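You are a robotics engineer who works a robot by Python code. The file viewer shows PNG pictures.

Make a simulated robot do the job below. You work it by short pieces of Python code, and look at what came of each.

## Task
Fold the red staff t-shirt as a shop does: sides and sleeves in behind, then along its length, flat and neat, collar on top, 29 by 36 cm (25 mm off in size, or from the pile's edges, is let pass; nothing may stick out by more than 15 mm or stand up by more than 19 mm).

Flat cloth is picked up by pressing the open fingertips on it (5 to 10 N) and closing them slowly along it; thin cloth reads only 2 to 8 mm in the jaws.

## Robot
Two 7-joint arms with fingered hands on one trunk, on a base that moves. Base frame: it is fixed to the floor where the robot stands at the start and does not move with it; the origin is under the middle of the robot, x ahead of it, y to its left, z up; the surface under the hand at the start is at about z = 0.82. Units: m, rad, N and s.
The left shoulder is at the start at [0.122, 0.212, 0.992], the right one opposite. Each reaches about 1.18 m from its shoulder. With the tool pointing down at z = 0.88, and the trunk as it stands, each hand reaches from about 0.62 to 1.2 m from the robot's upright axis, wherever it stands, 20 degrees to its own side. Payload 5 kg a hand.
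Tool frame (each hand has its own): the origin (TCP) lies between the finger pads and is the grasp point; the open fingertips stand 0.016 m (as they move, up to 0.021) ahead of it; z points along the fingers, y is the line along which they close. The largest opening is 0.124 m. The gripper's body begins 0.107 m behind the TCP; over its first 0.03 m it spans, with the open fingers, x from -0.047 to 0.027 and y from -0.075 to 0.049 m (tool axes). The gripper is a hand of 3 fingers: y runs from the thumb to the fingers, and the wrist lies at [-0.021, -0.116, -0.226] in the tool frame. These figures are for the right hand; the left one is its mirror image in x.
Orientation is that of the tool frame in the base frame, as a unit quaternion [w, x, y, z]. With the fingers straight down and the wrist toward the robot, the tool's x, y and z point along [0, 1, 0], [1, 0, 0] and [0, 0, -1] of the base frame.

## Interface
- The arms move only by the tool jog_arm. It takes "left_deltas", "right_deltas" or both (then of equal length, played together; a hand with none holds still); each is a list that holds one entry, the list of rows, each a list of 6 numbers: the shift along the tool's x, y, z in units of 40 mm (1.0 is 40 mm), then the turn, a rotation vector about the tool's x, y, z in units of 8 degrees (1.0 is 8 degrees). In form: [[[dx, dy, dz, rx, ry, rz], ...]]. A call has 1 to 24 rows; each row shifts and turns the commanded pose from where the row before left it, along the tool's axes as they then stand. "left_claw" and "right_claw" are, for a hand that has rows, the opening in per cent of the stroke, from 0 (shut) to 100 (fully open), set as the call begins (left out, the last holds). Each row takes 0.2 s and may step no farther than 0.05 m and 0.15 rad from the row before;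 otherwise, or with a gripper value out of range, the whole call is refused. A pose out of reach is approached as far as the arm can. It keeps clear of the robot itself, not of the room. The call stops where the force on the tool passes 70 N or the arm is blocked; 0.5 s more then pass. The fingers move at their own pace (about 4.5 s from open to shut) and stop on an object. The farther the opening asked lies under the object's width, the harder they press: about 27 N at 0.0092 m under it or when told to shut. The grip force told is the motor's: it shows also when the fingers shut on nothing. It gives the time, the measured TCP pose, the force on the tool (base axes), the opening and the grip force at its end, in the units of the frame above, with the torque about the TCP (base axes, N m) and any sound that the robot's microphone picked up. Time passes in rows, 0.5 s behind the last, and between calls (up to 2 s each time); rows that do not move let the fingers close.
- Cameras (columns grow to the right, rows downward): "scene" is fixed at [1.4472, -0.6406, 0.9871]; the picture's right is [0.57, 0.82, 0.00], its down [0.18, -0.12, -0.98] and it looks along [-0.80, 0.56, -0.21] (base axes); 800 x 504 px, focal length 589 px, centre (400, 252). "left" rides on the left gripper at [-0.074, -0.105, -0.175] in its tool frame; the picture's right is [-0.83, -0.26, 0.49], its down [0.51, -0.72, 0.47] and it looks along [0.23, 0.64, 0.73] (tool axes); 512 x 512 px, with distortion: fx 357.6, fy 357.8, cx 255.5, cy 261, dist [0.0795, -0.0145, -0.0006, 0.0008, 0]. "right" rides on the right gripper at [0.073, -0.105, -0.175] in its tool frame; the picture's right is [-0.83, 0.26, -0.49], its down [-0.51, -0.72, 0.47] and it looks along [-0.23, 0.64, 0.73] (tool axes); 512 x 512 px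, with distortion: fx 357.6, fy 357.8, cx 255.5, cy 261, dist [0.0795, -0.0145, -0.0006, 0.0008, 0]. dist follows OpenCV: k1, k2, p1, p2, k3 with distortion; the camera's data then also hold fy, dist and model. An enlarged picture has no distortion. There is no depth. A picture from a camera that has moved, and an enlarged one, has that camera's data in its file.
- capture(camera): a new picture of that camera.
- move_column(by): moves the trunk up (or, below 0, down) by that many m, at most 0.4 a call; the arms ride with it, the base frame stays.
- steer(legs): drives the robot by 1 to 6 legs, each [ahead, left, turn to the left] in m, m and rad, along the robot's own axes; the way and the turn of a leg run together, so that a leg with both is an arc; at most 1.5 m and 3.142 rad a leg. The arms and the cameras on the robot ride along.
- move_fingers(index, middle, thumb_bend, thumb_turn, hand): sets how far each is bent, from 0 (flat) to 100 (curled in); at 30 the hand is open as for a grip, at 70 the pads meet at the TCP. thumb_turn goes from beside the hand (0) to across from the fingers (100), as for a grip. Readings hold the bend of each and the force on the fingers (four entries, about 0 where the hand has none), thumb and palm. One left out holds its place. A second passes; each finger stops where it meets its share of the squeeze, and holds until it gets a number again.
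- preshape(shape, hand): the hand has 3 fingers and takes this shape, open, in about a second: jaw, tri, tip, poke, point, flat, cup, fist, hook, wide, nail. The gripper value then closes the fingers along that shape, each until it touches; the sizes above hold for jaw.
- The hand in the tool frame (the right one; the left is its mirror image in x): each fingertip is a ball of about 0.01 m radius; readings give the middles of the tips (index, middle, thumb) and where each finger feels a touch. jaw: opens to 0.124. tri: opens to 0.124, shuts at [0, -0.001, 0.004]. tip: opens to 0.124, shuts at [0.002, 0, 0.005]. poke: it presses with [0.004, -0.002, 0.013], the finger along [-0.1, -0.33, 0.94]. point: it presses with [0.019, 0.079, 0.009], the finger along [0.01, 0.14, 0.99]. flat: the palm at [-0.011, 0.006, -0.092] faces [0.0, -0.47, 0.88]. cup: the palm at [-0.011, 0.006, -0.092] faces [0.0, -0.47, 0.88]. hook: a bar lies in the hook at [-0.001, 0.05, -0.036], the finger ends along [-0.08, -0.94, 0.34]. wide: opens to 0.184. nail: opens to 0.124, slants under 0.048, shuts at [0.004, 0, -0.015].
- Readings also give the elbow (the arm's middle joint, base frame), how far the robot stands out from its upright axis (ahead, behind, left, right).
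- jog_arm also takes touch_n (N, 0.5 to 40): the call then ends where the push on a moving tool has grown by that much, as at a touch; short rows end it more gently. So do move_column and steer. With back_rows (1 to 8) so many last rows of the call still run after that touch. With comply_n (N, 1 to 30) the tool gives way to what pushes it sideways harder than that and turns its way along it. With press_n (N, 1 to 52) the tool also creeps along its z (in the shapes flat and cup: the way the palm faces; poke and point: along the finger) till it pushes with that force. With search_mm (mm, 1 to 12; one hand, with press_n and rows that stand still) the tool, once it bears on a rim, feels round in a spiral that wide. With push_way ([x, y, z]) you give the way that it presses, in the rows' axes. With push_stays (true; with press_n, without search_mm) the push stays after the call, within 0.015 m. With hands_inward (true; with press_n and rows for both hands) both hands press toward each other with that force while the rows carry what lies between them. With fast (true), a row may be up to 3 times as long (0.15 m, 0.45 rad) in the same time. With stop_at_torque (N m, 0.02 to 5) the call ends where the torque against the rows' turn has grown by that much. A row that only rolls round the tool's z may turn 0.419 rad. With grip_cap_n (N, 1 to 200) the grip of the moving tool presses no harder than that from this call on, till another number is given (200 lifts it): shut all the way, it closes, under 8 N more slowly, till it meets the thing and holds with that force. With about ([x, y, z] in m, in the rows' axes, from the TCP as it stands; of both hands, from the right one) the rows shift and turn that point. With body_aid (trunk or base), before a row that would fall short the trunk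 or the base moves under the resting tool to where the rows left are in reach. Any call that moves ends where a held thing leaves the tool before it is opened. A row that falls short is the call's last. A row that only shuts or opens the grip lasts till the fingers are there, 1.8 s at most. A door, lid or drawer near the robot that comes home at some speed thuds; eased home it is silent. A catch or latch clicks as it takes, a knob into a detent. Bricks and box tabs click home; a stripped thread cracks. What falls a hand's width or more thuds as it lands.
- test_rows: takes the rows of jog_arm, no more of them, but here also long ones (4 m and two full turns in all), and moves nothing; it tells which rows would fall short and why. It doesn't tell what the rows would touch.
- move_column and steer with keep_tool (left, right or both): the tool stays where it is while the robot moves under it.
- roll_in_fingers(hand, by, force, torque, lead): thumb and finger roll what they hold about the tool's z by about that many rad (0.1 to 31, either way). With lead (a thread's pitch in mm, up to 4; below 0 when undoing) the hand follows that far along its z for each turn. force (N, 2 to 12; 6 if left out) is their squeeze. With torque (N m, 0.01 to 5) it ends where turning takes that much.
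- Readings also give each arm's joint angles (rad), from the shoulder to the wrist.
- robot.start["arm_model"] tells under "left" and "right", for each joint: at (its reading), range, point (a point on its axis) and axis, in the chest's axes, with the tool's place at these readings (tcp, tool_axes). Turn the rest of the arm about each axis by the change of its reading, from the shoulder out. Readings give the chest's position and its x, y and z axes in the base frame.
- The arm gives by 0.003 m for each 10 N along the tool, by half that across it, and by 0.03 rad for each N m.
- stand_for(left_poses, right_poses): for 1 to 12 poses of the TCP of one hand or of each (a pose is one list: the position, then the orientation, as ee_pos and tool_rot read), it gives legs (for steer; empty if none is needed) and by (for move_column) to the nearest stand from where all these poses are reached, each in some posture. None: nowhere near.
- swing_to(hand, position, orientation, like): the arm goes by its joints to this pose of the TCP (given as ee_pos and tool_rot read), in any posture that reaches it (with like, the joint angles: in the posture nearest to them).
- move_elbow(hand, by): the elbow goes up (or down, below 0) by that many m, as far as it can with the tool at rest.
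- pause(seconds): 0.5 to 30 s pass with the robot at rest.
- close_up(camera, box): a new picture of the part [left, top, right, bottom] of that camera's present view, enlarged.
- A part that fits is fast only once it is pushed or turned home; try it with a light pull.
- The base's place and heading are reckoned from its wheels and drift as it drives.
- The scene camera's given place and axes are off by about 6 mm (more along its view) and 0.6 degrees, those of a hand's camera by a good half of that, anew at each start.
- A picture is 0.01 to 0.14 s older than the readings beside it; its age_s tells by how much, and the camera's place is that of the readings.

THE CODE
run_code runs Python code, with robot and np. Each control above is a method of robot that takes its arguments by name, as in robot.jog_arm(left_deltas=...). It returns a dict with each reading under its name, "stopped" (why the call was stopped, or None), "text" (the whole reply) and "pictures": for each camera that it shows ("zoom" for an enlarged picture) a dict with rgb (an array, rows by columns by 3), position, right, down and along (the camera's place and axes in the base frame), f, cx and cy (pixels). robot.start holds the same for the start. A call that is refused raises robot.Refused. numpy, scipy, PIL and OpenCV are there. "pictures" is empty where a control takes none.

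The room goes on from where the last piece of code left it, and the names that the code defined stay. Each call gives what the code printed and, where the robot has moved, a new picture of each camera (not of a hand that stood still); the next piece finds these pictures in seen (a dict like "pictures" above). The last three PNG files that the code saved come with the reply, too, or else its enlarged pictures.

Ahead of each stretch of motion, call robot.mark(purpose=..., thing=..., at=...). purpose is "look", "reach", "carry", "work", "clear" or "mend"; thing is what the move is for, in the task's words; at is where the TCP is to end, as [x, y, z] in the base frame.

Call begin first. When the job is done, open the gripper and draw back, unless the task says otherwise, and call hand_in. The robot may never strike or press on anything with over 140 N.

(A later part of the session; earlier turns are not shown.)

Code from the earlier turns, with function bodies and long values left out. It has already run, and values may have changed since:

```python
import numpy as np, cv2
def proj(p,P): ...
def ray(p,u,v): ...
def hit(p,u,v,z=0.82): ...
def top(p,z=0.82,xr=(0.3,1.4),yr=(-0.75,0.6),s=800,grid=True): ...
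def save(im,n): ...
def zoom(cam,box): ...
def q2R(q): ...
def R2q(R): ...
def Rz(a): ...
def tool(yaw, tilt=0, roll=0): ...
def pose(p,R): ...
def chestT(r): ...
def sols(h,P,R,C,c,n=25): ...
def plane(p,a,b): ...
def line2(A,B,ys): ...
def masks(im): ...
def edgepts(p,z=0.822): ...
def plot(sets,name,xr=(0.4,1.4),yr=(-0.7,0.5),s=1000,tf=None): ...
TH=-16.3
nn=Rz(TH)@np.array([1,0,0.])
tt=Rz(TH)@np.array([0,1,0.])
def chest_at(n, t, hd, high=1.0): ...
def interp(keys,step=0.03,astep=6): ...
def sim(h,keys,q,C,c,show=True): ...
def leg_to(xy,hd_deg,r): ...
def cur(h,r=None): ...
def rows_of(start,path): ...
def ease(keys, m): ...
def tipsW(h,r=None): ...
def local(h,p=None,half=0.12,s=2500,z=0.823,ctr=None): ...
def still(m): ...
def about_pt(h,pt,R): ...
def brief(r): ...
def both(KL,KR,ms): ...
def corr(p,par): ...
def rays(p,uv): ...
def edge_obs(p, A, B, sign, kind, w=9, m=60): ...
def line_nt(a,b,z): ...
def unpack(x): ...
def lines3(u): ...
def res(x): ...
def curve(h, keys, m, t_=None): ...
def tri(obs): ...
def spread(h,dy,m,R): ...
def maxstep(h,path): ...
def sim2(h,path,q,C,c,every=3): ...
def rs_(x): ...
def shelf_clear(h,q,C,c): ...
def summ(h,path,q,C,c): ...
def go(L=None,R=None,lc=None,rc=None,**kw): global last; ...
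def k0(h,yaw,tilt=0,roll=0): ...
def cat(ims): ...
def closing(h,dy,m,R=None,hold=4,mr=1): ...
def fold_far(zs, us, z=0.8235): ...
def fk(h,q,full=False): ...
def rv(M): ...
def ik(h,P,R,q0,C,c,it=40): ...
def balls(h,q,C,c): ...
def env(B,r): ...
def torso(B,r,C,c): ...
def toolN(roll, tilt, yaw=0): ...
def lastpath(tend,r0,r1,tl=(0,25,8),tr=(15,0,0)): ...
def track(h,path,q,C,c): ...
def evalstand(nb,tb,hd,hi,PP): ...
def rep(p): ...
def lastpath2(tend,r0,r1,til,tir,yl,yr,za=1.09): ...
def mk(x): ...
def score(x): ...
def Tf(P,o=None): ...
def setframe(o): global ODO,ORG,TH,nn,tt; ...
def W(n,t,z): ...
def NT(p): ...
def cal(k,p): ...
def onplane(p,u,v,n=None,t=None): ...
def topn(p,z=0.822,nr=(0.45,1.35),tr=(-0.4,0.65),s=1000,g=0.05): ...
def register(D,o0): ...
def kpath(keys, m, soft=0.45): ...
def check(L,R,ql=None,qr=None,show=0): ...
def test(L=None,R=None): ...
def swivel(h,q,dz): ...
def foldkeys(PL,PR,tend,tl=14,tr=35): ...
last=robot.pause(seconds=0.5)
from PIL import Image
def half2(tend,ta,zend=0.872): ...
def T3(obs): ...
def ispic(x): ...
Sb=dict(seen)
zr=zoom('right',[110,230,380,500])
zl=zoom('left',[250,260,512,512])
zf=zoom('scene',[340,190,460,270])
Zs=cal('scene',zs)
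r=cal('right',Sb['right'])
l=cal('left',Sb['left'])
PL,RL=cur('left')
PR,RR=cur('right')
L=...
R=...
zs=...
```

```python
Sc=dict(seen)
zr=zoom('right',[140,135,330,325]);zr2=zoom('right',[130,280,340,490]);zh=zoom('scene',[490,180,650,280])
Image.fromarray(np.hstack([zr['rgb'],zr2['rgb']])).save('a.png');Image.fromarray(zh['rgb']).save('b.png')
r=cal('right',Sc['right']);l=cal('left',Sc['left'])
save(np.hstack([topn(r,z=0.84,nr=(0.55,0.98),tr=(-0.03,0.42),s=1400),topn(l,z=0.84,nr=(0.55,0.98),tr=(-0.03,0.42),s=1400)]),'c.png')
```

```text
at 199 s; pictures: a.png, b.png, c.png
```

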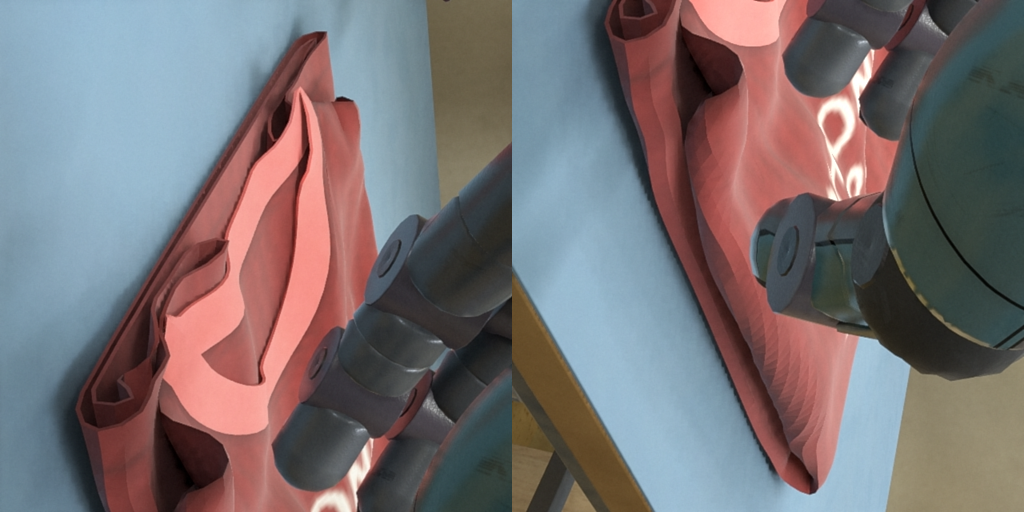

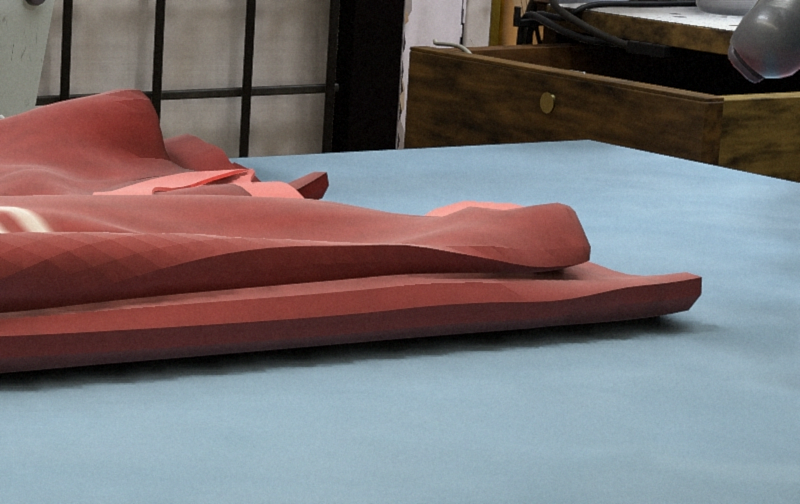

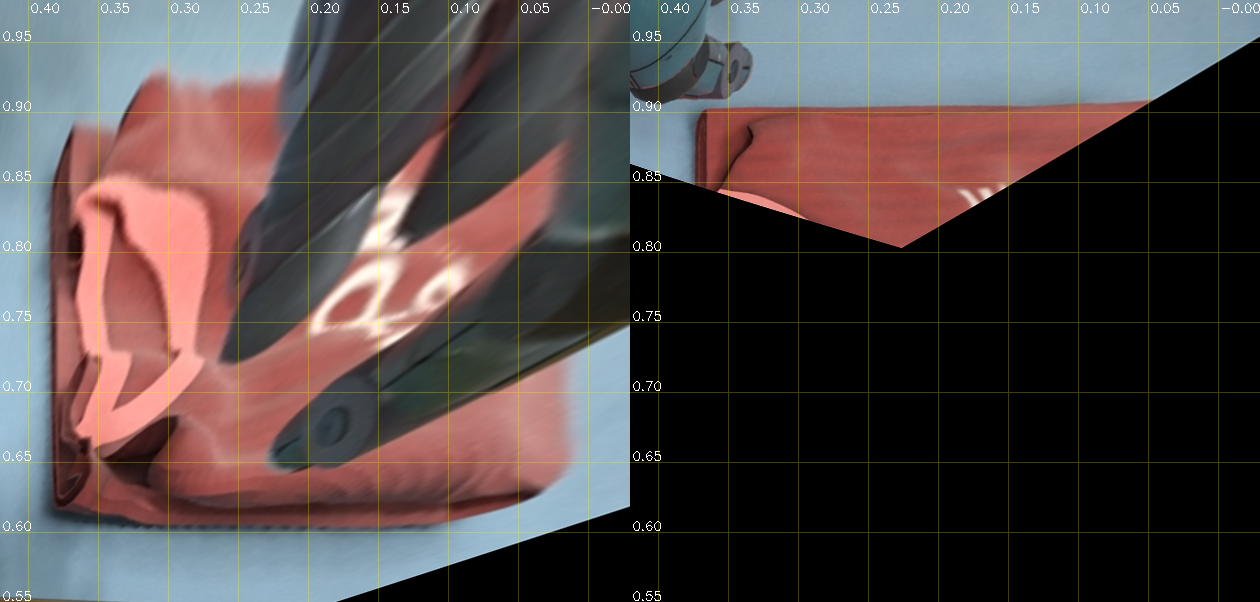

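```python
Zs=cal('scene',zs);Zh=cal('scene',zh);Zr=cal('right',zr);Zr2=cal('right',zr2)
print('near shoulder top',tri([(Zh,148,97),(Zr2,228,62)]))
print('far shoulder top',tri([(Zh,570,207),(Zr,347,98),(l,312,421)]))
print('far tip',tri([(Zh,470,201),(Zr,301,88)]))
print('near tip',tri([(Zh,250,170),(Zr,167,318)]))
print('near hem curl',tri([(Zh,326,173),(Zr,226,242)]))
print('far hem corner',tri([(Zh,700,278),(Zr,325,32),(l,268,418)]))
print('near fold',tri([(Zs,41,245),(Zr2,298,492)]))
print('near hem corner',NT(hit(Zr,77,410,0.828)),NT(hit(Zr,100,428,0.84)),'hem mid',NT(hit(Zr,200,200,0.823)))
for (u,v) in [(80,227),(130,216),(190,206),(250,205),(320,208),(380,209),(420,201),(455,196)]: print('near ridge',[onplane(Zs,u,v,n=n_)[1:] for n_ in (0.64,0.68)])
for (u,v) in [(180,276),(215,270),(250,267),(320,267),(400,267),(500,262),(600,258)]: print('far ridge',[onplane(Zs,u,v,n=n_)[1:] for n_ in (0.89,)])
for (u,v) in [(400,248),(480,249),(540,250)]: print('far sleeve ridge',[onplane(Zs,u,v,n=n_)[1:] for n_ in (0.83,0.86)])
```

```text
near shoulder top (array([0.6558, 0.3236, 0.8563]), [array([6.4, 3.5]), array([3.3, 6.5])])
far shoulder top (array([0.8828, 0.3355, 0.8493]), [array([31.4, 11.4]), array([3.7, 4.5]), array([9.8, 4.8])])
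far tip (array([0.7996, 0.368 , 0.8454]), [array([ 42.7, -17.2]), array([-13.8,  32.6])])
near tip (array([0.6837, 0.3518, 0.8332]), [array([13.4,  2.5]), array([ 2.3, 14.1])])
near hem curl (array([0.7271, 0.3531, 0.8391]), [array([12.7,  0.1]), array([-0.1, 11.6])])
far hem corner (array([0.9022, 0.3609, 0.8348]), [array([17.2, -3. ]), array([-2.2,  5.7]), array([2.4, 1.6])])
near fold (array([0.6304, 0.0215, 0.8352]), [array([0.9, 1.8]), array([2.2, 1.4])])
near hem corner [0.63234502 0.36474445] [0.62331948 0.36730491] hem mid [0.75076849 0.36117263]
near ridge [array([0.0452, 0.8487]), array([0.0338, 0.8547])]
near ridge [array([0.0798, 0.8545]), array([0.0669, 0.8602])]
near ridge [array([0.1223, 0.8594]), array([0.1076, 0.8649])]
near ridge [array([0.166 , 0.8583]), array([0.1494, 0.8638])]
near ridge [array([0.2186, 0.854 ]), array([0.1998, 0.8597])]
near ridge [array([0.2652, 0.8513]), array([0.2444, 0.8572])]
near ridge [array([0.2968, 0.8557]), array([0.2746, 0.8614])]
near ridge [array([0.3249, 0.8582]), array([0.3015, 0.8637])]
far ridge [array([0.0255, 0.8592])]
far ridge [array([0.044 , 0.8611])]
far ridge [array([0.0629, 0.8616])]
far ridge [array([0.1017, 0.8595])]
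far ridge [array([0.1477, 0.8569])]
far ridge [array([0.2078, 0.8563])]
far ridge [array([0.2709, 0.8551])]
far sleeve ridge [array([0.1797, 0.8563]), array([0.1635, 0.8617])]
far sleeve ridge [array([0.2317, 0.8531]), array([0.2134, 0.8586])]
far sleeve ridge [array([0.2722, 0.8504]), array([0.2522, 0.856 ])]
at 199 s; pictures: none, as the robot has not moved
```

```python
TIPF={'right':np.array([-0.003,0.131,-0.024]),'left':np.array([0.003,0.131,-0.024])}
def flatpose(h,n,t,z,head,tilt=22,roll=0):
    R_=tool(TH+head,tilt,roll);return (W(n,t,z)-R_@TIPF[h],R_)
PL,RL=cur('left');PR,RR=cur('right')
for hl in (-90,-80,-70):
    vl=flatpose('left',0.875,0.14,1.03,hl,12);pl_=flatpose('left',0.878,0.13,0.845,hl)
    vr=flatpose('right',0.84,0.04,1.04,0,10);pr_=flatpose('right',0.90,0.05,0.845,0)
    L=kpath([(0,PL,RL),(0.6,*vl),(1,*pl_)],24);R=kpath([(0,PR,RR),(0.6,*vr),(1,*pr_)],24)
    print(hl);check(L,R,show=4 if hl==-90 else 0);test(L,R)
C,c=chestT(last);print(NT(c),c[2],[ (NT(C@np.array([0.02,s_*0.212,0])+c)).round(2) for s_ in (1,-1)])
```

```text
-90
left {'mg': 0.0, 'sh': -0.026, 'tb': 0.019, 'to': 0.363, 'el': 1.562} [-1.15  2.06  0.28  1.56  1.18  0.66  0.26]
    [-0.71  1.11  0.52  1.9   0.35 -0.07  1.77] [0.55 0.89] 1.2
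    [-0.99  1.29  0.73  1.93  0.29  0.03  1.7 ] [0.61 0.87] 1.28
    [-1.15  1.41  0.96  1.93 -0.74  0.2   2.44] [0.65 0.84] 1.31
    [-1.14  1.52  1.04  1.89 -1.    0.45  2.34] [0.69 0.8 ] 1.32
    [-1.15  1.6   0.95  1.84 -0.76  0.39  2.  ] [0.71 0.78] 1.33
    [-1.15  1.79  0.63  1.69  0.45  0.35  0.81] [0.75 0.7 ] 1.33
right {'mg': 0.235, 'sh': 0.189, 'tb': 0.019, 'to': 0.069, 'el': 1.428} [ 0.57 -0.13 -0.57  1.43  0.38 -0.76 -0.39]
    [ 0.49 -0.17 -1.48  1.94 -0.75 -1.69 -0.01] [0.16 0.22] 0.89
    [ 0.56 -0.11 -1.18  2.06 -0.45 -1.62 -0.09] [0.16 0.17] 0.89
    [ 0.65 -0.11 -0.82  2.02 -0.05 -1.54 -0.15] [0.19 0.12] 0.91
    [ 0.71 -0.14 -0.57  1.87  0.25 -1.49 -0.18] [0.21 0.1 ] 0.93
    [ 0.66 -0.14 -0.54  1.79  0.3  -1.32 -0.21] [0.2  0.12] 0.92
    [ 0.58 -0.13 -0.56  1.6   0.33 -0.98 -0.31] [0.17 0.14] 0.9
arms 0.143 (np.int64(23), np.int64(5), np.int64(5))
every row is in reach
-80
left falls short
every row is in reach
-70
left {'mg': 0.0, 'sh': 0.066, 'tb': 0.019, 'to': 0.337, 'el': 1.817} [-1.15  2.    0.31  1.82 -1.18 -0.64  2.77]
right {'mg': 0.235, 'sh': 0.189, 'tb': 0.019, 'to': 0.069, 'el': 1.428} [ 0.57 -0.13 -0.57  1.43  0.38 -0.76 -0.39]
arms 0.123 (np.int64(23), np.int64(5), np.int64(5))
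every row is in reach
[0.14740445 0.37387059] 1.3455 [array([0.32, 0.5 ]), array([-0.  ,  0.22])]
at 199 s; pictures: scene
```

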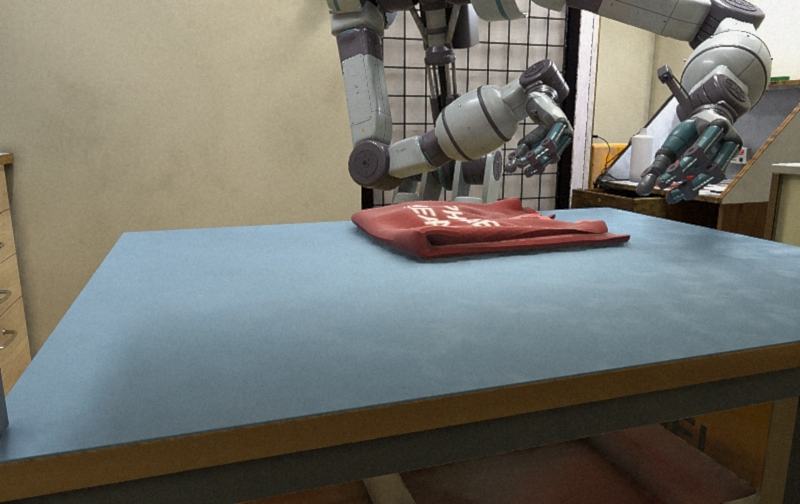

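```python
def campic(h,P,R_):
    sx=1 if h=='right' else -1
    p=dict(seen[h]);p['position']=P+R_@np.array([0.073*sx,-0.105,-0.175])
    p['right']=R_@np.array([-0.83,0.26*sx,-0.49*sx]);p['down']=R_@np.array([-0.51*sx,-0.72,0.47]);p['along']=R_@np.array([-0.23*sx,0.64,0.73]);return p
def viewsim(h,P,R_):
    p=campic(h,P,R_);im=seen[h]['rgb'].copy()
    poly=[(0.615,0.02),(0.903,0.03),(0.903,0.365),(0.615,0.365)]
    pts=np.vstack([np.linspace(W(*poly[i],0.84),W(*poly[(i+1)%4],0.84),30) for i in range(4)])
    for uv in proj(p,pts):
        if np.isfinite(uv).all() and abs(uv).max()<2000: cv2.circle(im,(int(uv[0]),int(uv[1])),2,(255,255,0),-1)
    return im
vl=(W(0.80,0.37,0.99),tool(TH-45,0));vr=(W(0.65,0.03,0.99),tool(TH+0,0))
vl2=(W(0.84,0.36,0.97),tool(TH-55,0));vr2=(W(0.66,0.04,0.97),tool(TH+10,0))
save(np.vstack([np.hstack([viewsim('left',*vl),viewsim('right',*vr)]),np.hstack([viewsim('left',*vl2),viewsim('right',*vr2)])]),'a.png')
for a,b in ((vl,vr),(vl2,vr2)):
    L=kpath([(0,PL,RL),(1,*a)],14);R=kpath([(0,PR,RR),(1,*b)],14);check(L,R);test(L,R)
```

```text
left {'mg': 0.0, 'sh': 0.091, 'tb': 0.121, 'to': 0.293, 'el': 1.913} [-1.15  1.28  1.12  2.33  0.88 -0.86  0.77]
right {'mg': 0.234, 'sh': 0.234, 'tb': 0.151, 'to': 0.064, 'el': 1.917} [ 0.7  -0.15 -0.48  1.92  0.27 -1.74 -0.21]
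arms 0.151 (np.int64(3), np.int64(2), np.int64(3))
every row is in reach
left {'mg': 0.0, 'sh': 0.058, 'tb': 0.12, 'to': 0.33, 'el': 1.903} [-1.15  1.34  1.1   2.17  1.07 -0.72  0.46]
right {'mg': 0.235, 'sh': 0.232, 'tb': 0.15, 'to': 0.065, 'el': 1.854} [ 0.73 -0.11 -0.51  1.85  0.42 -1.69 -0.31]
arms 0.153 (np.int64(0), np.int64(10), np.int64(0))
every row is in reach
at 199 s; pictures: scene, a.png
```

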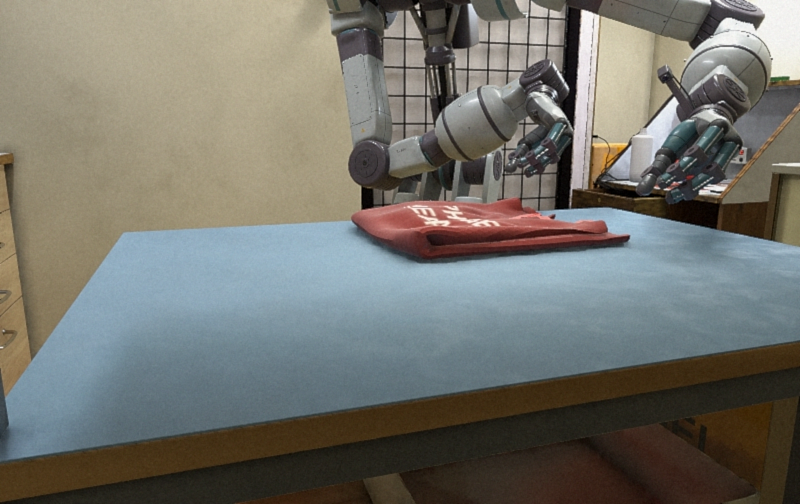

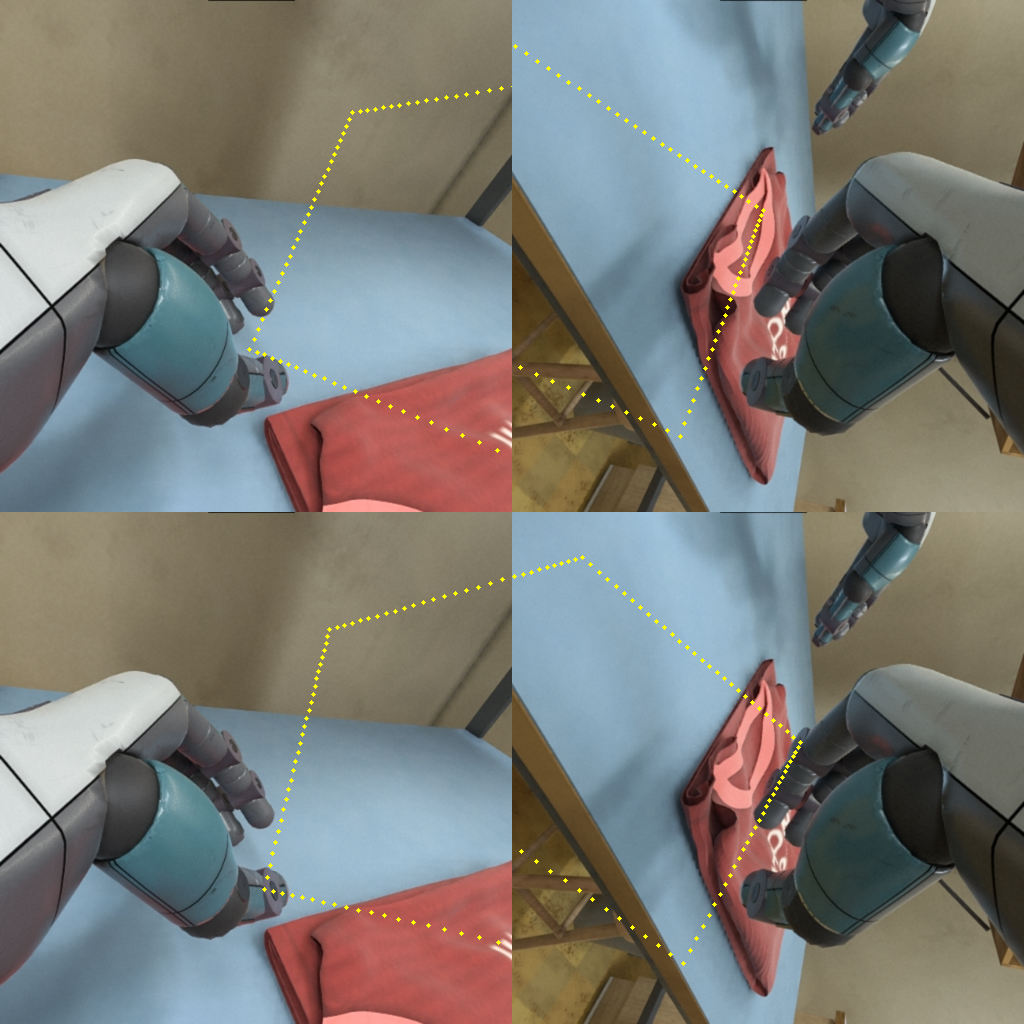

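```python
L=kpath([(0,PL,RL),(1,*vl2)],14);R=kpath([(0,PR,RR),(0.4,W(0.612,0.25,0.955),toolN(-28,5,5)),(1,*vr2)],14)
check(L,R)
if test(L,R):
    robot.mark(purpose='reach',thing='red staff t-shirt: over the folds, to pat them flat',at=[float(x) for x in R[-1][0]])
    go(L,R);brief(last)
```

```text
left {'mg': 0.0, 'sh': 0.058, 'tb': 0.12, 'to': 0.33, 'el': 1.903} [-1.15  1.34  1.1   2.17  1.07 -0.72  0.46]
right {'mg': 0.229, 'sh': 0.232, 'tb': 0.154, 'to': 0.063, 'el': 1.854} [ 0.71 -0.14 -0.48  1.85  0.39 -1.7  -0.34]
arms 0.149 (np.int64(0), np.int64(10), np.int64(0))
every row is in reach
t 202.0 stopped None base [0.2371, 0.3164, -1.137]
left nt [0.8405 0.3594] z 0.97 F [-0.1, 0.0, 0.1] T(tool) [ 0.   -0.   -0.01] w 0.0262 g 0.0 ff [0.1, 0.0, 0.0, 0.0, 0.0, 0.0] None
    q [-0.859, 1.293, 0.869, 2.171, 1.082, -0.803, 0.394] elbow [0.62 0.87] 1.2742 tips [[-0.0096, 0.0243, 0.0044], [0.0163, 0.0231, 0.0049], [-0.0009, -0.0244, 0.0038]]
right nt [0.6579 0.0396] z 0.9715 F [-0.5, 1.1, 0.2] T(tool) [-0.1  -0.16  0.11] w 0.0274 g 0.2 ff [0.0, 0.1, 0.0, 0.0, 0.0, 0.1] None
    q [0.99, 0.211, -0.873, 1.864, 0.716, -1.454, 0.075] elbow [ 0.16 -0.08] 0.998 tips [[0.0092, 0.0233, 0.0055], [-0.0149, 0.0233, 0.0045], [-0.0002, -0.0239, 0.0033]]
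at 202 s; pictures: scene, right, left
```

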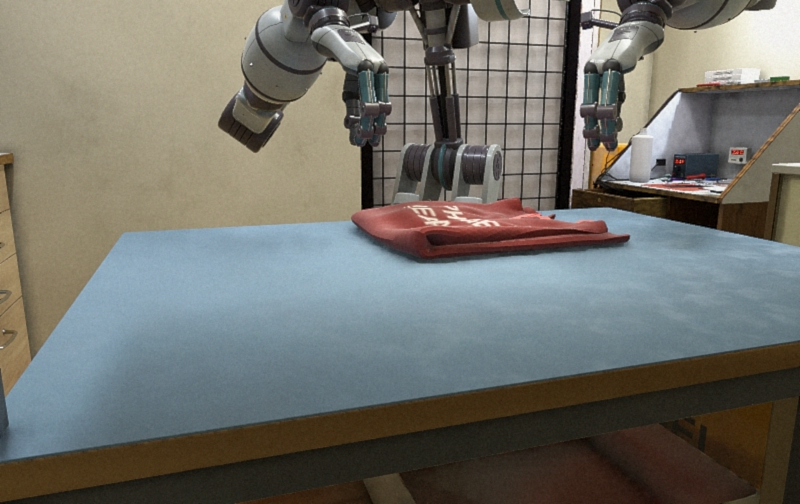

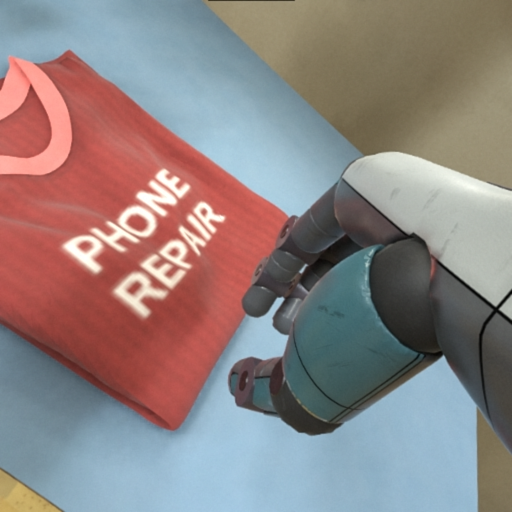

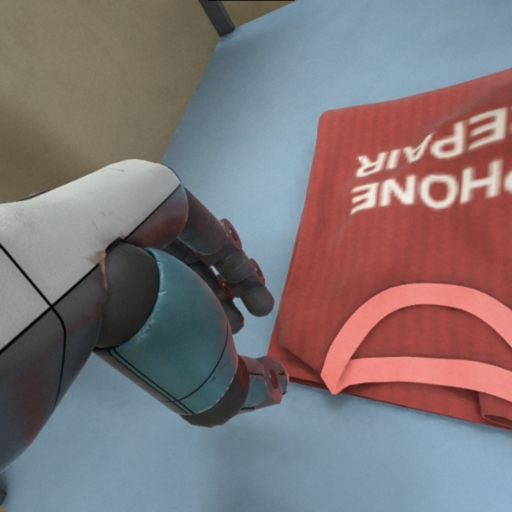

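```python
Sd=dict(seen)
r=cal('right',Sd['right']);l=cal('left',Sd['left'])
save(np.hstack([topn(r,z=0.84,nr=(0.57,0.95),tr=(-0.02,0.40),s=1600),topn(l,z=0.84,nr=(0.57,0.95),tr=(-0.02,0.40),s=1600)]),'a.png')
zl=zoom('left',[255,245,512,502]);zr=zoom('right',[0,30,200,230])
Image.fromarray(np.hstack([zl['rgb'],zr['rgb']])).save('b.png')
print('far tip',tri([(r,10,57),(l,333,394)]))
print('collar front low',tri([(r,62,165),(l,425,283)]))
```

```text
far tip (array([0.8336, 0.3715, 0.8407]), [array([ 0.2, -0. ]), array([0.2, 0.2])])
collar front low (array([0.7745, 0.2605, 0.8271]), [array([-0.6,  0.2]), array([-0.6, -0.4])])
at 202 s; pictures: a.png, b.png
```

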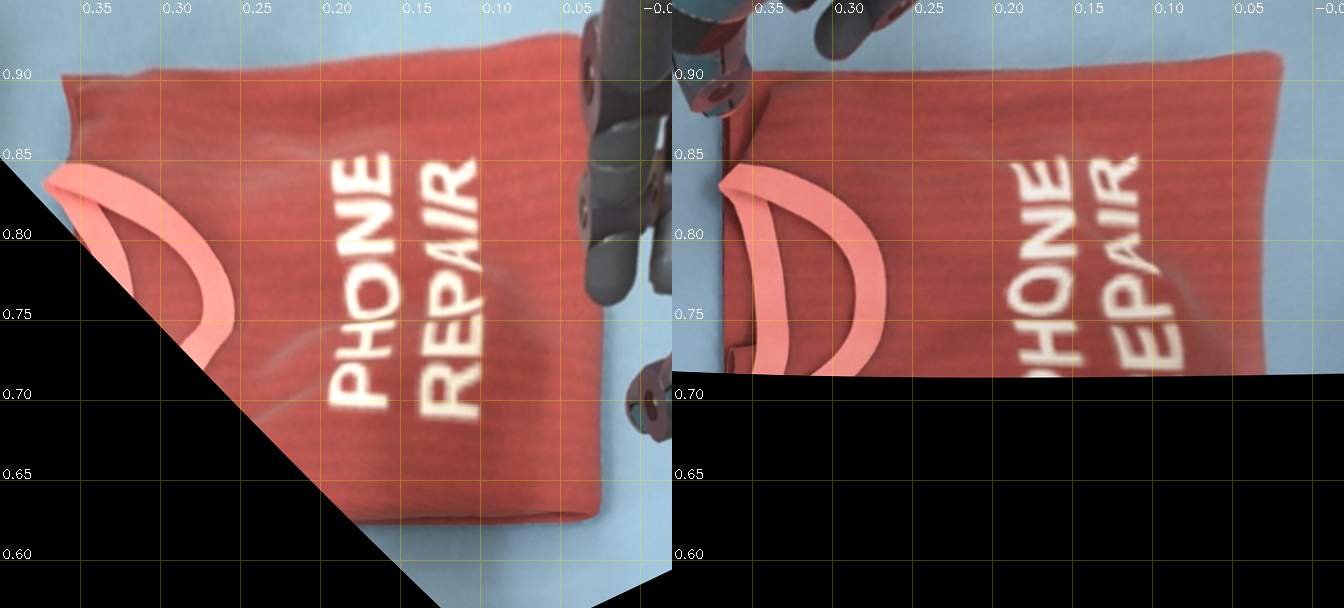

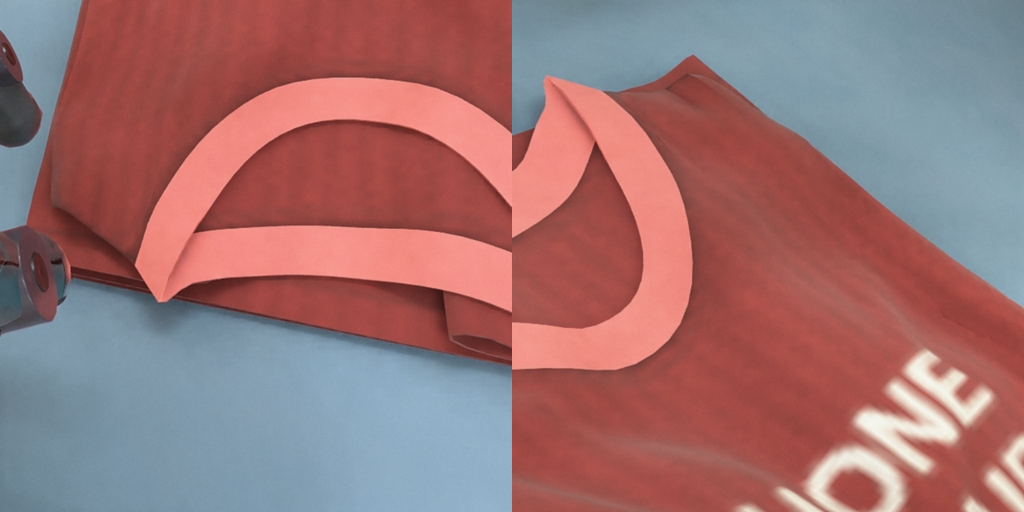

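```python
def rect(p,z,nr,tr,s):
    ns=nr[1]-np.arange(int(round((nr[1]-nr[0])*s)))/s;ts=tr[1]-np.arange(int(round((tr[1]-tr[0])*s)))/s
    N,T=np.meshgrid(ns,ts,indexing='ij');P=ORG+N[...,None]*nn+T[...,None]*tt+np.array([0,0,z])
    uv=np.nan_to_num(proj(p,P),nan=-100).astype(np.float32)
    g=np.log(p['rgb'].astype(np.float32).mean(2)+5)
    return cv2.remap(g,uv[...,0],uv[...,1],cv2.INTER_LINEAR,borderValue=float('nan'))
def sweep(a,b,nr=(0.6,0.93),tr=(0.0,0.39),s=1000,zs_=np.arange(0.818,0.875,0.001),sg=7):
    sc=[]
    for z_ in zs_:
        A_,B_=rect(a,z_,nr,tr,s),rect(b,z_,nr,tr,s);bad=~np.isfinite(A_+B_)
        A_=np.nan_to_num(A_,nan=4);B_=np.nan_to_num(B_,nan=4)
        G=lambda x,k:cv2.GaussianBlur(x,(0,0),k)
        A_=G(A_,0.8)-G(A_,4);B_=G(B_,0.8)-G(B_,4)
        c_=G(A_*B_,sg)/np.sqrt(G(A_*A_,sg)*G(B_*B_,sg)+1e-9);c_[bad]=-1;sc.append(c_)
    sc=np.array(sc);return zs_[sc.argmax(0)],sc.max(0)
Hm,Cm=sweep(r,l)
print('      '+' '.join('%4d'%round((0.39-j/1000)*1000) for j in range(20,385,20)))
for i in range(20,300,15): print('%.3f'%(0.93-i/1000),' '.join(('%4d'%round((Hm[i,j]-0.82)*1000) if Cm[i,j]>0.7 else '   .') for j in range(20,385,20)))
```

```text
370  350  330  310  290  270  250  230  210  190  170  150  130  110   90   70   50   30   10
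0.910    .    .   16    .    .   21   20   21   24   28   32   32   33   34   36   38    .    .    .
0.895    .    .    .    .   22   20    .    .    .   27   31   32   33   34   35   38    .    .    .
0.880    .    .    .    .    .    .    .    .    .    .    .    .    .    .    .    .    .    .    .
0.865    .    .    .    6   24   20    .   20    .    .    .    .   16   15    .    .    .    .    .
0.850    .    .   22   22    .    .    .    .    .    .   25    .   16   14   14    .    .    .    .
0.835    .   22   21   24   27    .    .    .    .   28   26    .   17   14   13    .    .    .    .
0.820    .    .   15   30   27   24    .    .   29   29   28   25   20   14   13   18    .    .    .
0.805    .    .    8   21   25   20    .   27   28   27   26   26   20   15   13    .    .    .    .
0.790    .    .    .    .   11    .    .    .    .   27   25   26    .    .    .    .    .    .    .
0.775    .    .    .    .    8    8    8    .    .    .    .   20   23   24   24    .    .    .    .
0.760    .    .    .    .    .    8    7    .    .   14   16   18   22   25    .    .    .    .    .
0.745    .    .    .    .    .    .    .    .    .    .    .    .    .    .    .    .    .    .    .
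0.730    .    .    .    .    .    .    .    .    .    .   25    .    .   35   36    .    .    .    .
0.715    .    .    .    .    .    .    .    .    .    .    .    .    .    .    .    .    .    .    .
0.700    .    .    .    .    .    .    .    .    .    .    .    .    .    .    .    .    .    .    .
0.685    .    .    .    .    .    .    .    .    .    .    .    .    .    .    .    .    .    .    .
0.670    .    .    .    .    .    .    .    .    .    .    .    .    .    .    .    .    .    .    .
0.655    .    .    .    .    .    .    .    .    .    .    .    .    .    .    .    .    .    .    .
0.640    .    .    .    .    .    .    .    .    .    .    .    .    .    .    .    .    .    .    .
at 202 s; pictures: none, as the robot has not moved
```

```python
robot.mark(purpose='reach',thing='red staff t-shirt: flat hands to press the folds',at=[float(x) for x in cur('right')[0]])
last=robot.preshape(shape='flat',hand='right')
last=robot.preshape(shape='flat',hand='left')
brief(last)
nrm=np.array([0,-0.47,0.88]);dd=np.array([0,0.88,0.47]);pal=np.array([-0.011,0.006,-0.092])
print([k for k in last if k.startswith('right')])
zs_h=zoom('scene',[250,0,500,158]);Image.fromarray(zs_h['rgb']).save('a.png')
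```

```text
t 203.8 stopped None base [0.2371, 0.3165, -1.137]
left nt [0.8404 0.3599] z 0.9702 F [0.2, -0.2, 0.1] T(tool) [ 0.02 -0.02 -0.  ] w 0.1189 g 0.0 ff [0.1, 0.0, 0.0, 0.0, 0.0, 0.0] None
    q [-0.859, 1.293, 0.869, 2.169, 1.084, -0.801, 0.394] elbow [0.62 0.87] 1.274 tips [[-0.0159, 0.1156, -0.027], [0.0148, 0.1297, -0.0207], [-0.0578, 0.0664, -0.0567]]
right nt [0.6581 0.0403] z 0.9722 F [-0.5, 1.2, 0.1] T(tool) [-0.1  -0.19  0.11] w 0.1189 g 0.1 ff [0.0, 0.0, 0.1, 0.1, 0.0, 0.0] None
    q [0.99, 0.209, -0.873, 1.864, 0.716, -1.454, 0.075] elbow [ 0.16 -0.08] 0.9982 tips [[0.0162, 0.1183, -0.0299], [-0.0148, 0.1312, -0.0243], [0.0513, 0.0691, -0.058]]
['right_ee_pos', 'right_tool_rot', 'right_contact_force', 'right_wrist_torque', 'right_width', 'right_gripper_force', 'right_shape', 'right_bend', 'right_finger forces', 'right_fingertips', 'right_joint angles', 'right_elbow']
at 204 s; pictures: scene, right, left, a.png
```

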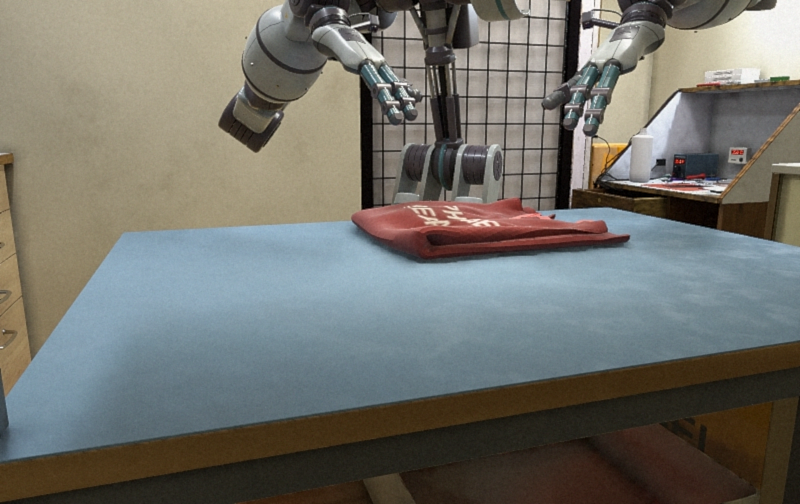

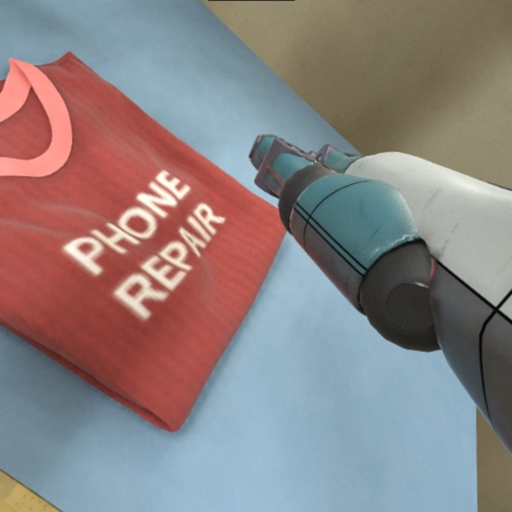

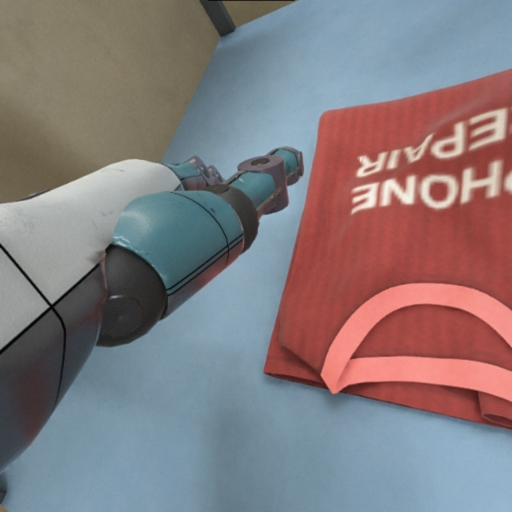

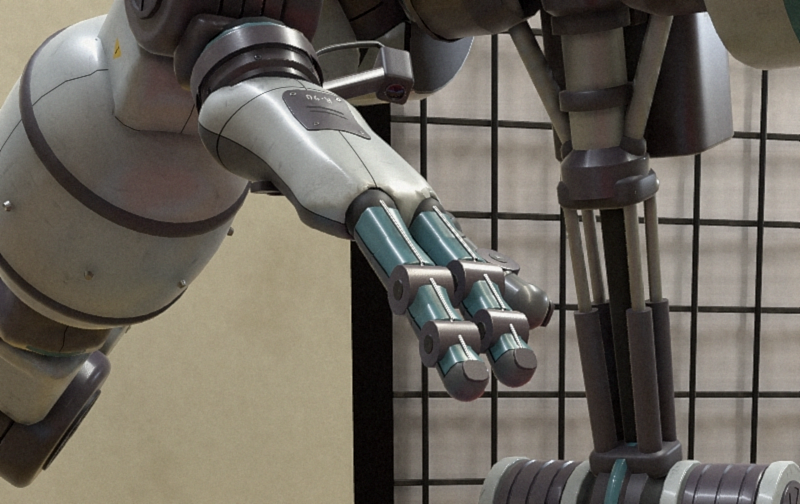

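```python
TIPF={'right':np.array([0,0.125,-0.027]),'left':np.array([0,0.123,-0.024])}
def tipnow(h):
    P,R_=cur(h);X=P+R_@TIPF[h];return X,R_
def fpath(h,keys,m,soft=0.45):
    # keys: (s,n,t,z,head,tilt[,roll]) of the point between the fingertips
    X,R_=tipnow(h);K=[(0,X,R_)]+[(k[0],W(*k[1:4]),tool(TH+k[4],k[5],k[6] if len(k)>6 else 0)) for k in keys]
    return [(P-Rm@TIPF[h],Rm) for P,Rm in kpath(K,m,soft)]
for h in ('left','right'): X,_=tipnow(h);print(h,NT(X),X[2])
L=fpath('left',[(0.7,0.895,0.14,0.90,-66,24),(1,0.895,0.138,0.858,-66,25.5)],12)
R=fpath('right',[(0.7,0.905,0.055,0.90,0,24),(1,0.907,0.055,0.857,0,25.5)],12)
print(maxstep('left',L),maxstep('right',R));check(L,R,show=3);test(L,R)
for h,pth in (('left',L),('right',R)):
    P,R_=pth[-1];sx=1 if h=='right' else -1
    for nm,x in (('cam',[0.073*sx,-0.105,-0.175]),('wrist',[-0.021*sx,-0.116,-0.226]),('palm',[-0.011*sx,0.006,-0.092]),('thumb',[0.055*sx,0.068,-0.058])):
        X=P+R_@x;print(h,nm,NT(X).round(3),X[2].round(3))
```

```text
left [0.91115676 0.25919556] 0.9938758379309723
right [0.78132052 0.06158892] 0.9988854360931431
(np.float64(0.027809717563601385), np.float64(0.0671296234923232)) (np.float64(0.030221853855800222), np.float64(0.06578982082396978))
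left {'mg': 0.0, 'sh': 0.069, 'tb': 0.022, 'to': 0.332, 'el': 1.813} [-1.15  2.01  0.3   1.81 -1.12 -0.73  2.77]
    [-0.85  1.32  0.82  2.16  1.03 -0.73  0.44] [0.63 0.86] 1.28
    [-0.78  1.47  0.54  2.1   0.64 -0.43  0.81] [0.68 0.82] 1.3
    [-1.15  1.71  0.62  1.96 -0.73 -0.35  2.2 ] [0.74 0.74] 1.32
    [-1.15  1.9   0.41  1.85 -1.11 -0.6   2.67] [0.77 0.66] 1.33
right {'mg': 0.448, 'sh': 0.217, 'tb': 0.018, 'to': 0.252, 'el': 1.391} [ 0.75  0.05 -0.9   1.39  0.38 -0.57  0.02]
    [ 0.98  0.2  -0.88  1.83  0.69 -1.4   0.07] [ 0.16 -0.07] 0.99
    [ 0.91  0.13 -0.89  1.69  0.56 -1.14  0.05] [ 0.17 -0.03] 0.97
    [ 0.81  0.07 -0.89  1.53  0.42 -0.81  0.05] [0.17 0.02] 0.94
    [ 0.76  0.05 -0.89  1.43  0.38 -0.63  0.03] [0.16 0.04] 0.93
arms 0.121 (np.int64(11), np.int64(5), np.int64(5))
every row is in reach
left cam [0.718 0.356] 0.896
left wrist [0.791 0.423] 0.937
left palm [0.85  0.266] 0.869
left thumb [0.819 0.174] 0.865
right cam [0.636 0.128] 0.892
right wrist [0.604 0.034] 0.933
right palm [0.772 0.044] 0.864
right thumb [0.842 0.11 ] 0.86
at 204 s; pictures: scene
```

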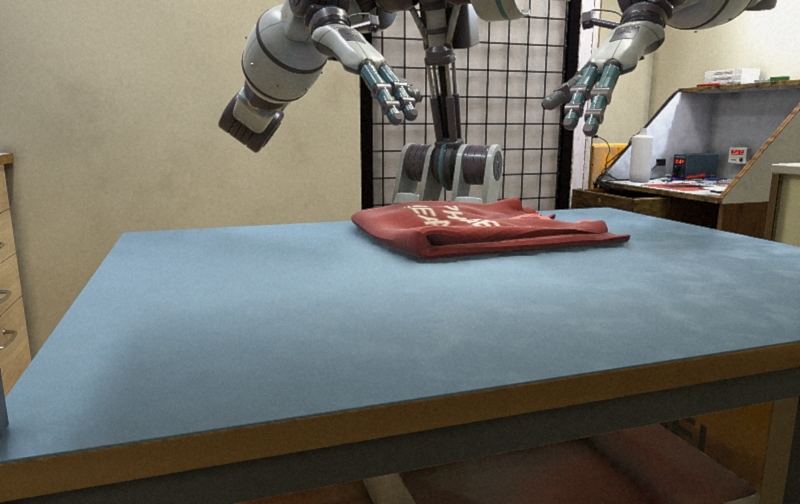

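```python
robot.mark(purpose='work',thing='red staff t-shirt: press the lengthwise fold flat',at=[float(x) for x in R[-1][0]])
F0=np.array(last['right_contact_force'])
go(None,R);brief(last)
last=robot.jog_arm(right_deltas=[[[0,0,0,0,0,0]]*7],press_n=10);brief(last)
X,_=tipnow('right');print(NT(X),X[2],last['right_bend'])
zs=zoom('scene',[335,140,655,300]);Image.fromarray(zs['rgb']).save('a.png')
```

```text
t 206.7 stopped None base [0.2371, 0.3165, -1.137]
left nt [0.8405 0.36  ] z 0.9701 F [0.1, 0.0, 0.0] T(tool) [-0.   -0.02  0.01] w 0.1189 g 0.0 ff [0.0, 0.1, 0.0, 0.1, 0.0, 0.0] None
    q [-0.859, 1.293, 0.869, 2.169, 1.082, -0.801, 0.393] elbow [0.62 0.87] 1.274 tips [[-0.0156, 0.1185, -0.0302], [0.0157, 0.1316, -0.0238], [-0.0508, 0.0685, -0.0579]]
right nt [0.8059 0.0553] z 0.779 F [-0.8, 0.7, -0.2] T(tool) [-0.18 -0.07  0.07] w 0.1189 g 0.0 ff [0.1, 0.1, 0.0, 0.1, 0.0, 0.0] None
    q [0.749, 0.045, -0.895, 1.391, 0.389, -0.571, 0.012] elbow [0.16 0.04] 0.9249 tips [[0.0162, 0.1183, -0.0299], [-0.0148, 0.1312, -0.0243], [0.0513, 0.0691, -0.058]]
t 208.6 stopped None base [0.2371, 0.3165, -1.137]
left nt [0.84   0.3605] z 0.97 F [0.2, 0.2, 0.2] T(tool) [ 0.   -0.04  0.01] w 0.1189 g 0.0 ff [0.0, 0.1, 0.0, 0.0, 0.0, 0.0] None
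    q [-0.86, 1.293, 0.869, 2.169, 1.082, -0.801, 0.394] elbow [0.62 0.87] 1.274 tips [[-0.0156, 0.1185, -0.0302], [0.0157, 0.1316, -0.0238], [-0.0508, 0.0685, -0.0579]]
right nt [0.8054 0.0562] z 0.7575 F [0.1, 1.2, 4.5] T(tool) [-0.23  0.    0.08] w 0.0 g 0.1 ff [0.0, 0.0, 0.0, 0.0, 0.0, 0.0] None
    q [0.744, 0.044, -0.906, 1.346, 0.401, -0.518, -0.003] elbow [0.16 0.05] 0.923 tips [[0.0162, 0.119, -0.0295], [-0.0132, 0.1316, -0.0241], [0.0508, 0.0693, -0.058]]
[0.90616535 0.05593534] 0.8362889972026447 [0.0, 0.0, 32.0, 0.0]
at 209 s; pictures: scene, right, a.png
```

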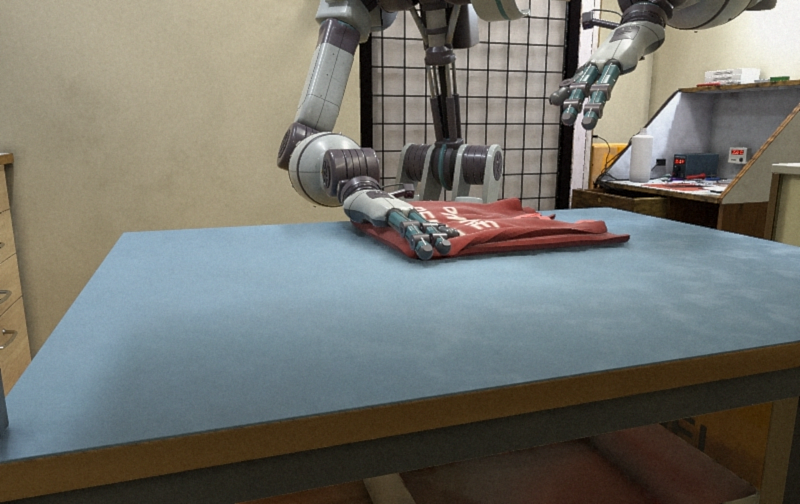

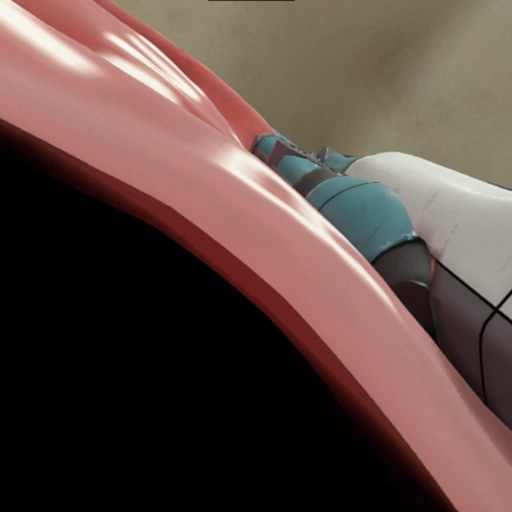

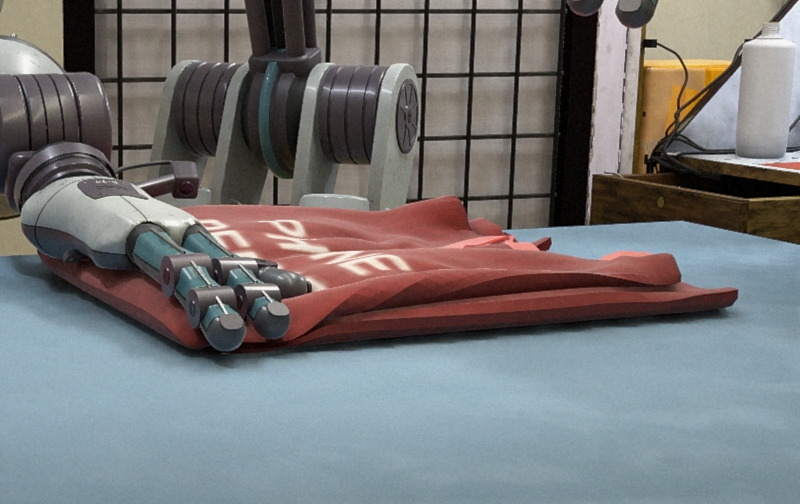

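```python
R=fpath('right',[(0.45,0.906,0.058,0.885,0,25),(1,0.905,0.15,0.925,18,22)],8)
check([cur('left')]*8,R)
robot.mark(purpose='reach',thing='red staff t-shirt: far side fold',at=[float(x) for x in R[-1][0]])
go(None,R);brief(last)
zs=zoom('scene',[335,140,655,300]);Image.fromarray(zs['rgb']).save('a.png')
pl=robot.capture(camera='left')['pictures']['left'];Image.fromarray(pl['rgb']).save('b.png')
```

```text
left {'mg': 0.292, 'sh': 0.067, 'tb': 0.245, 'to': 0.33, 'el': 2.17} [-0.86  1.29  0.87  2.17  1.08 -0.8   0.39]
right {'mg': 0.447, 'sh': 0.236, 'tb': 0.007, 'to': 0.25, 'el': 1.37} [ 0.94  0.09 -1.05  1.48  0.79 -0.72 -0.19]
arms 0.176 (np.int64(7), np.int64(5), np.int64(3))
t 210.8 stopped None base [0.2371, 0.3165, -1.137]
left nt [0.8402 0.3605] z 0.9698 F [-0.1, 0.1, -0.3] T(tool) [-0.05  0.02 -0.01] w 0.1189 g 0.1 ff [0.1, 0.1, 0.0, 0.0, 0.0, 0.1] None
    q [-0.86, 1.293, 0.869, 2.171, 1.082, -0.801, 0.393] elbow [0.62 0.87] 1.274 tips [[-0.0156, 0.1185, -0.0302], [0.0157, 0.1316, -0.0238], [-0.0508, 0.0685, -0.0579]]
right nt [0.8047 0.117 ] z 0.8493 F [-0.4, 0.9, 0.0] T(tool) [-0.08 -0.15  0.09] w 0.0 g 0.0 ff [0.1, 0.0, 0.0, 0.2, 0.0, 0.0] None
    q [0.925, 0.087, -1.042, 1.473, 0.768, -0.728, -0.195] elbow [ 0.19 -0.02] 0.9701 tips [[0.0162, 0.119, -0.0295], [-0.0152, 0.1308, -0.0247], [0.0534, 0.068, -0.0581]]
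at 211 s; pictures: scene, right, a.png, b.png
```

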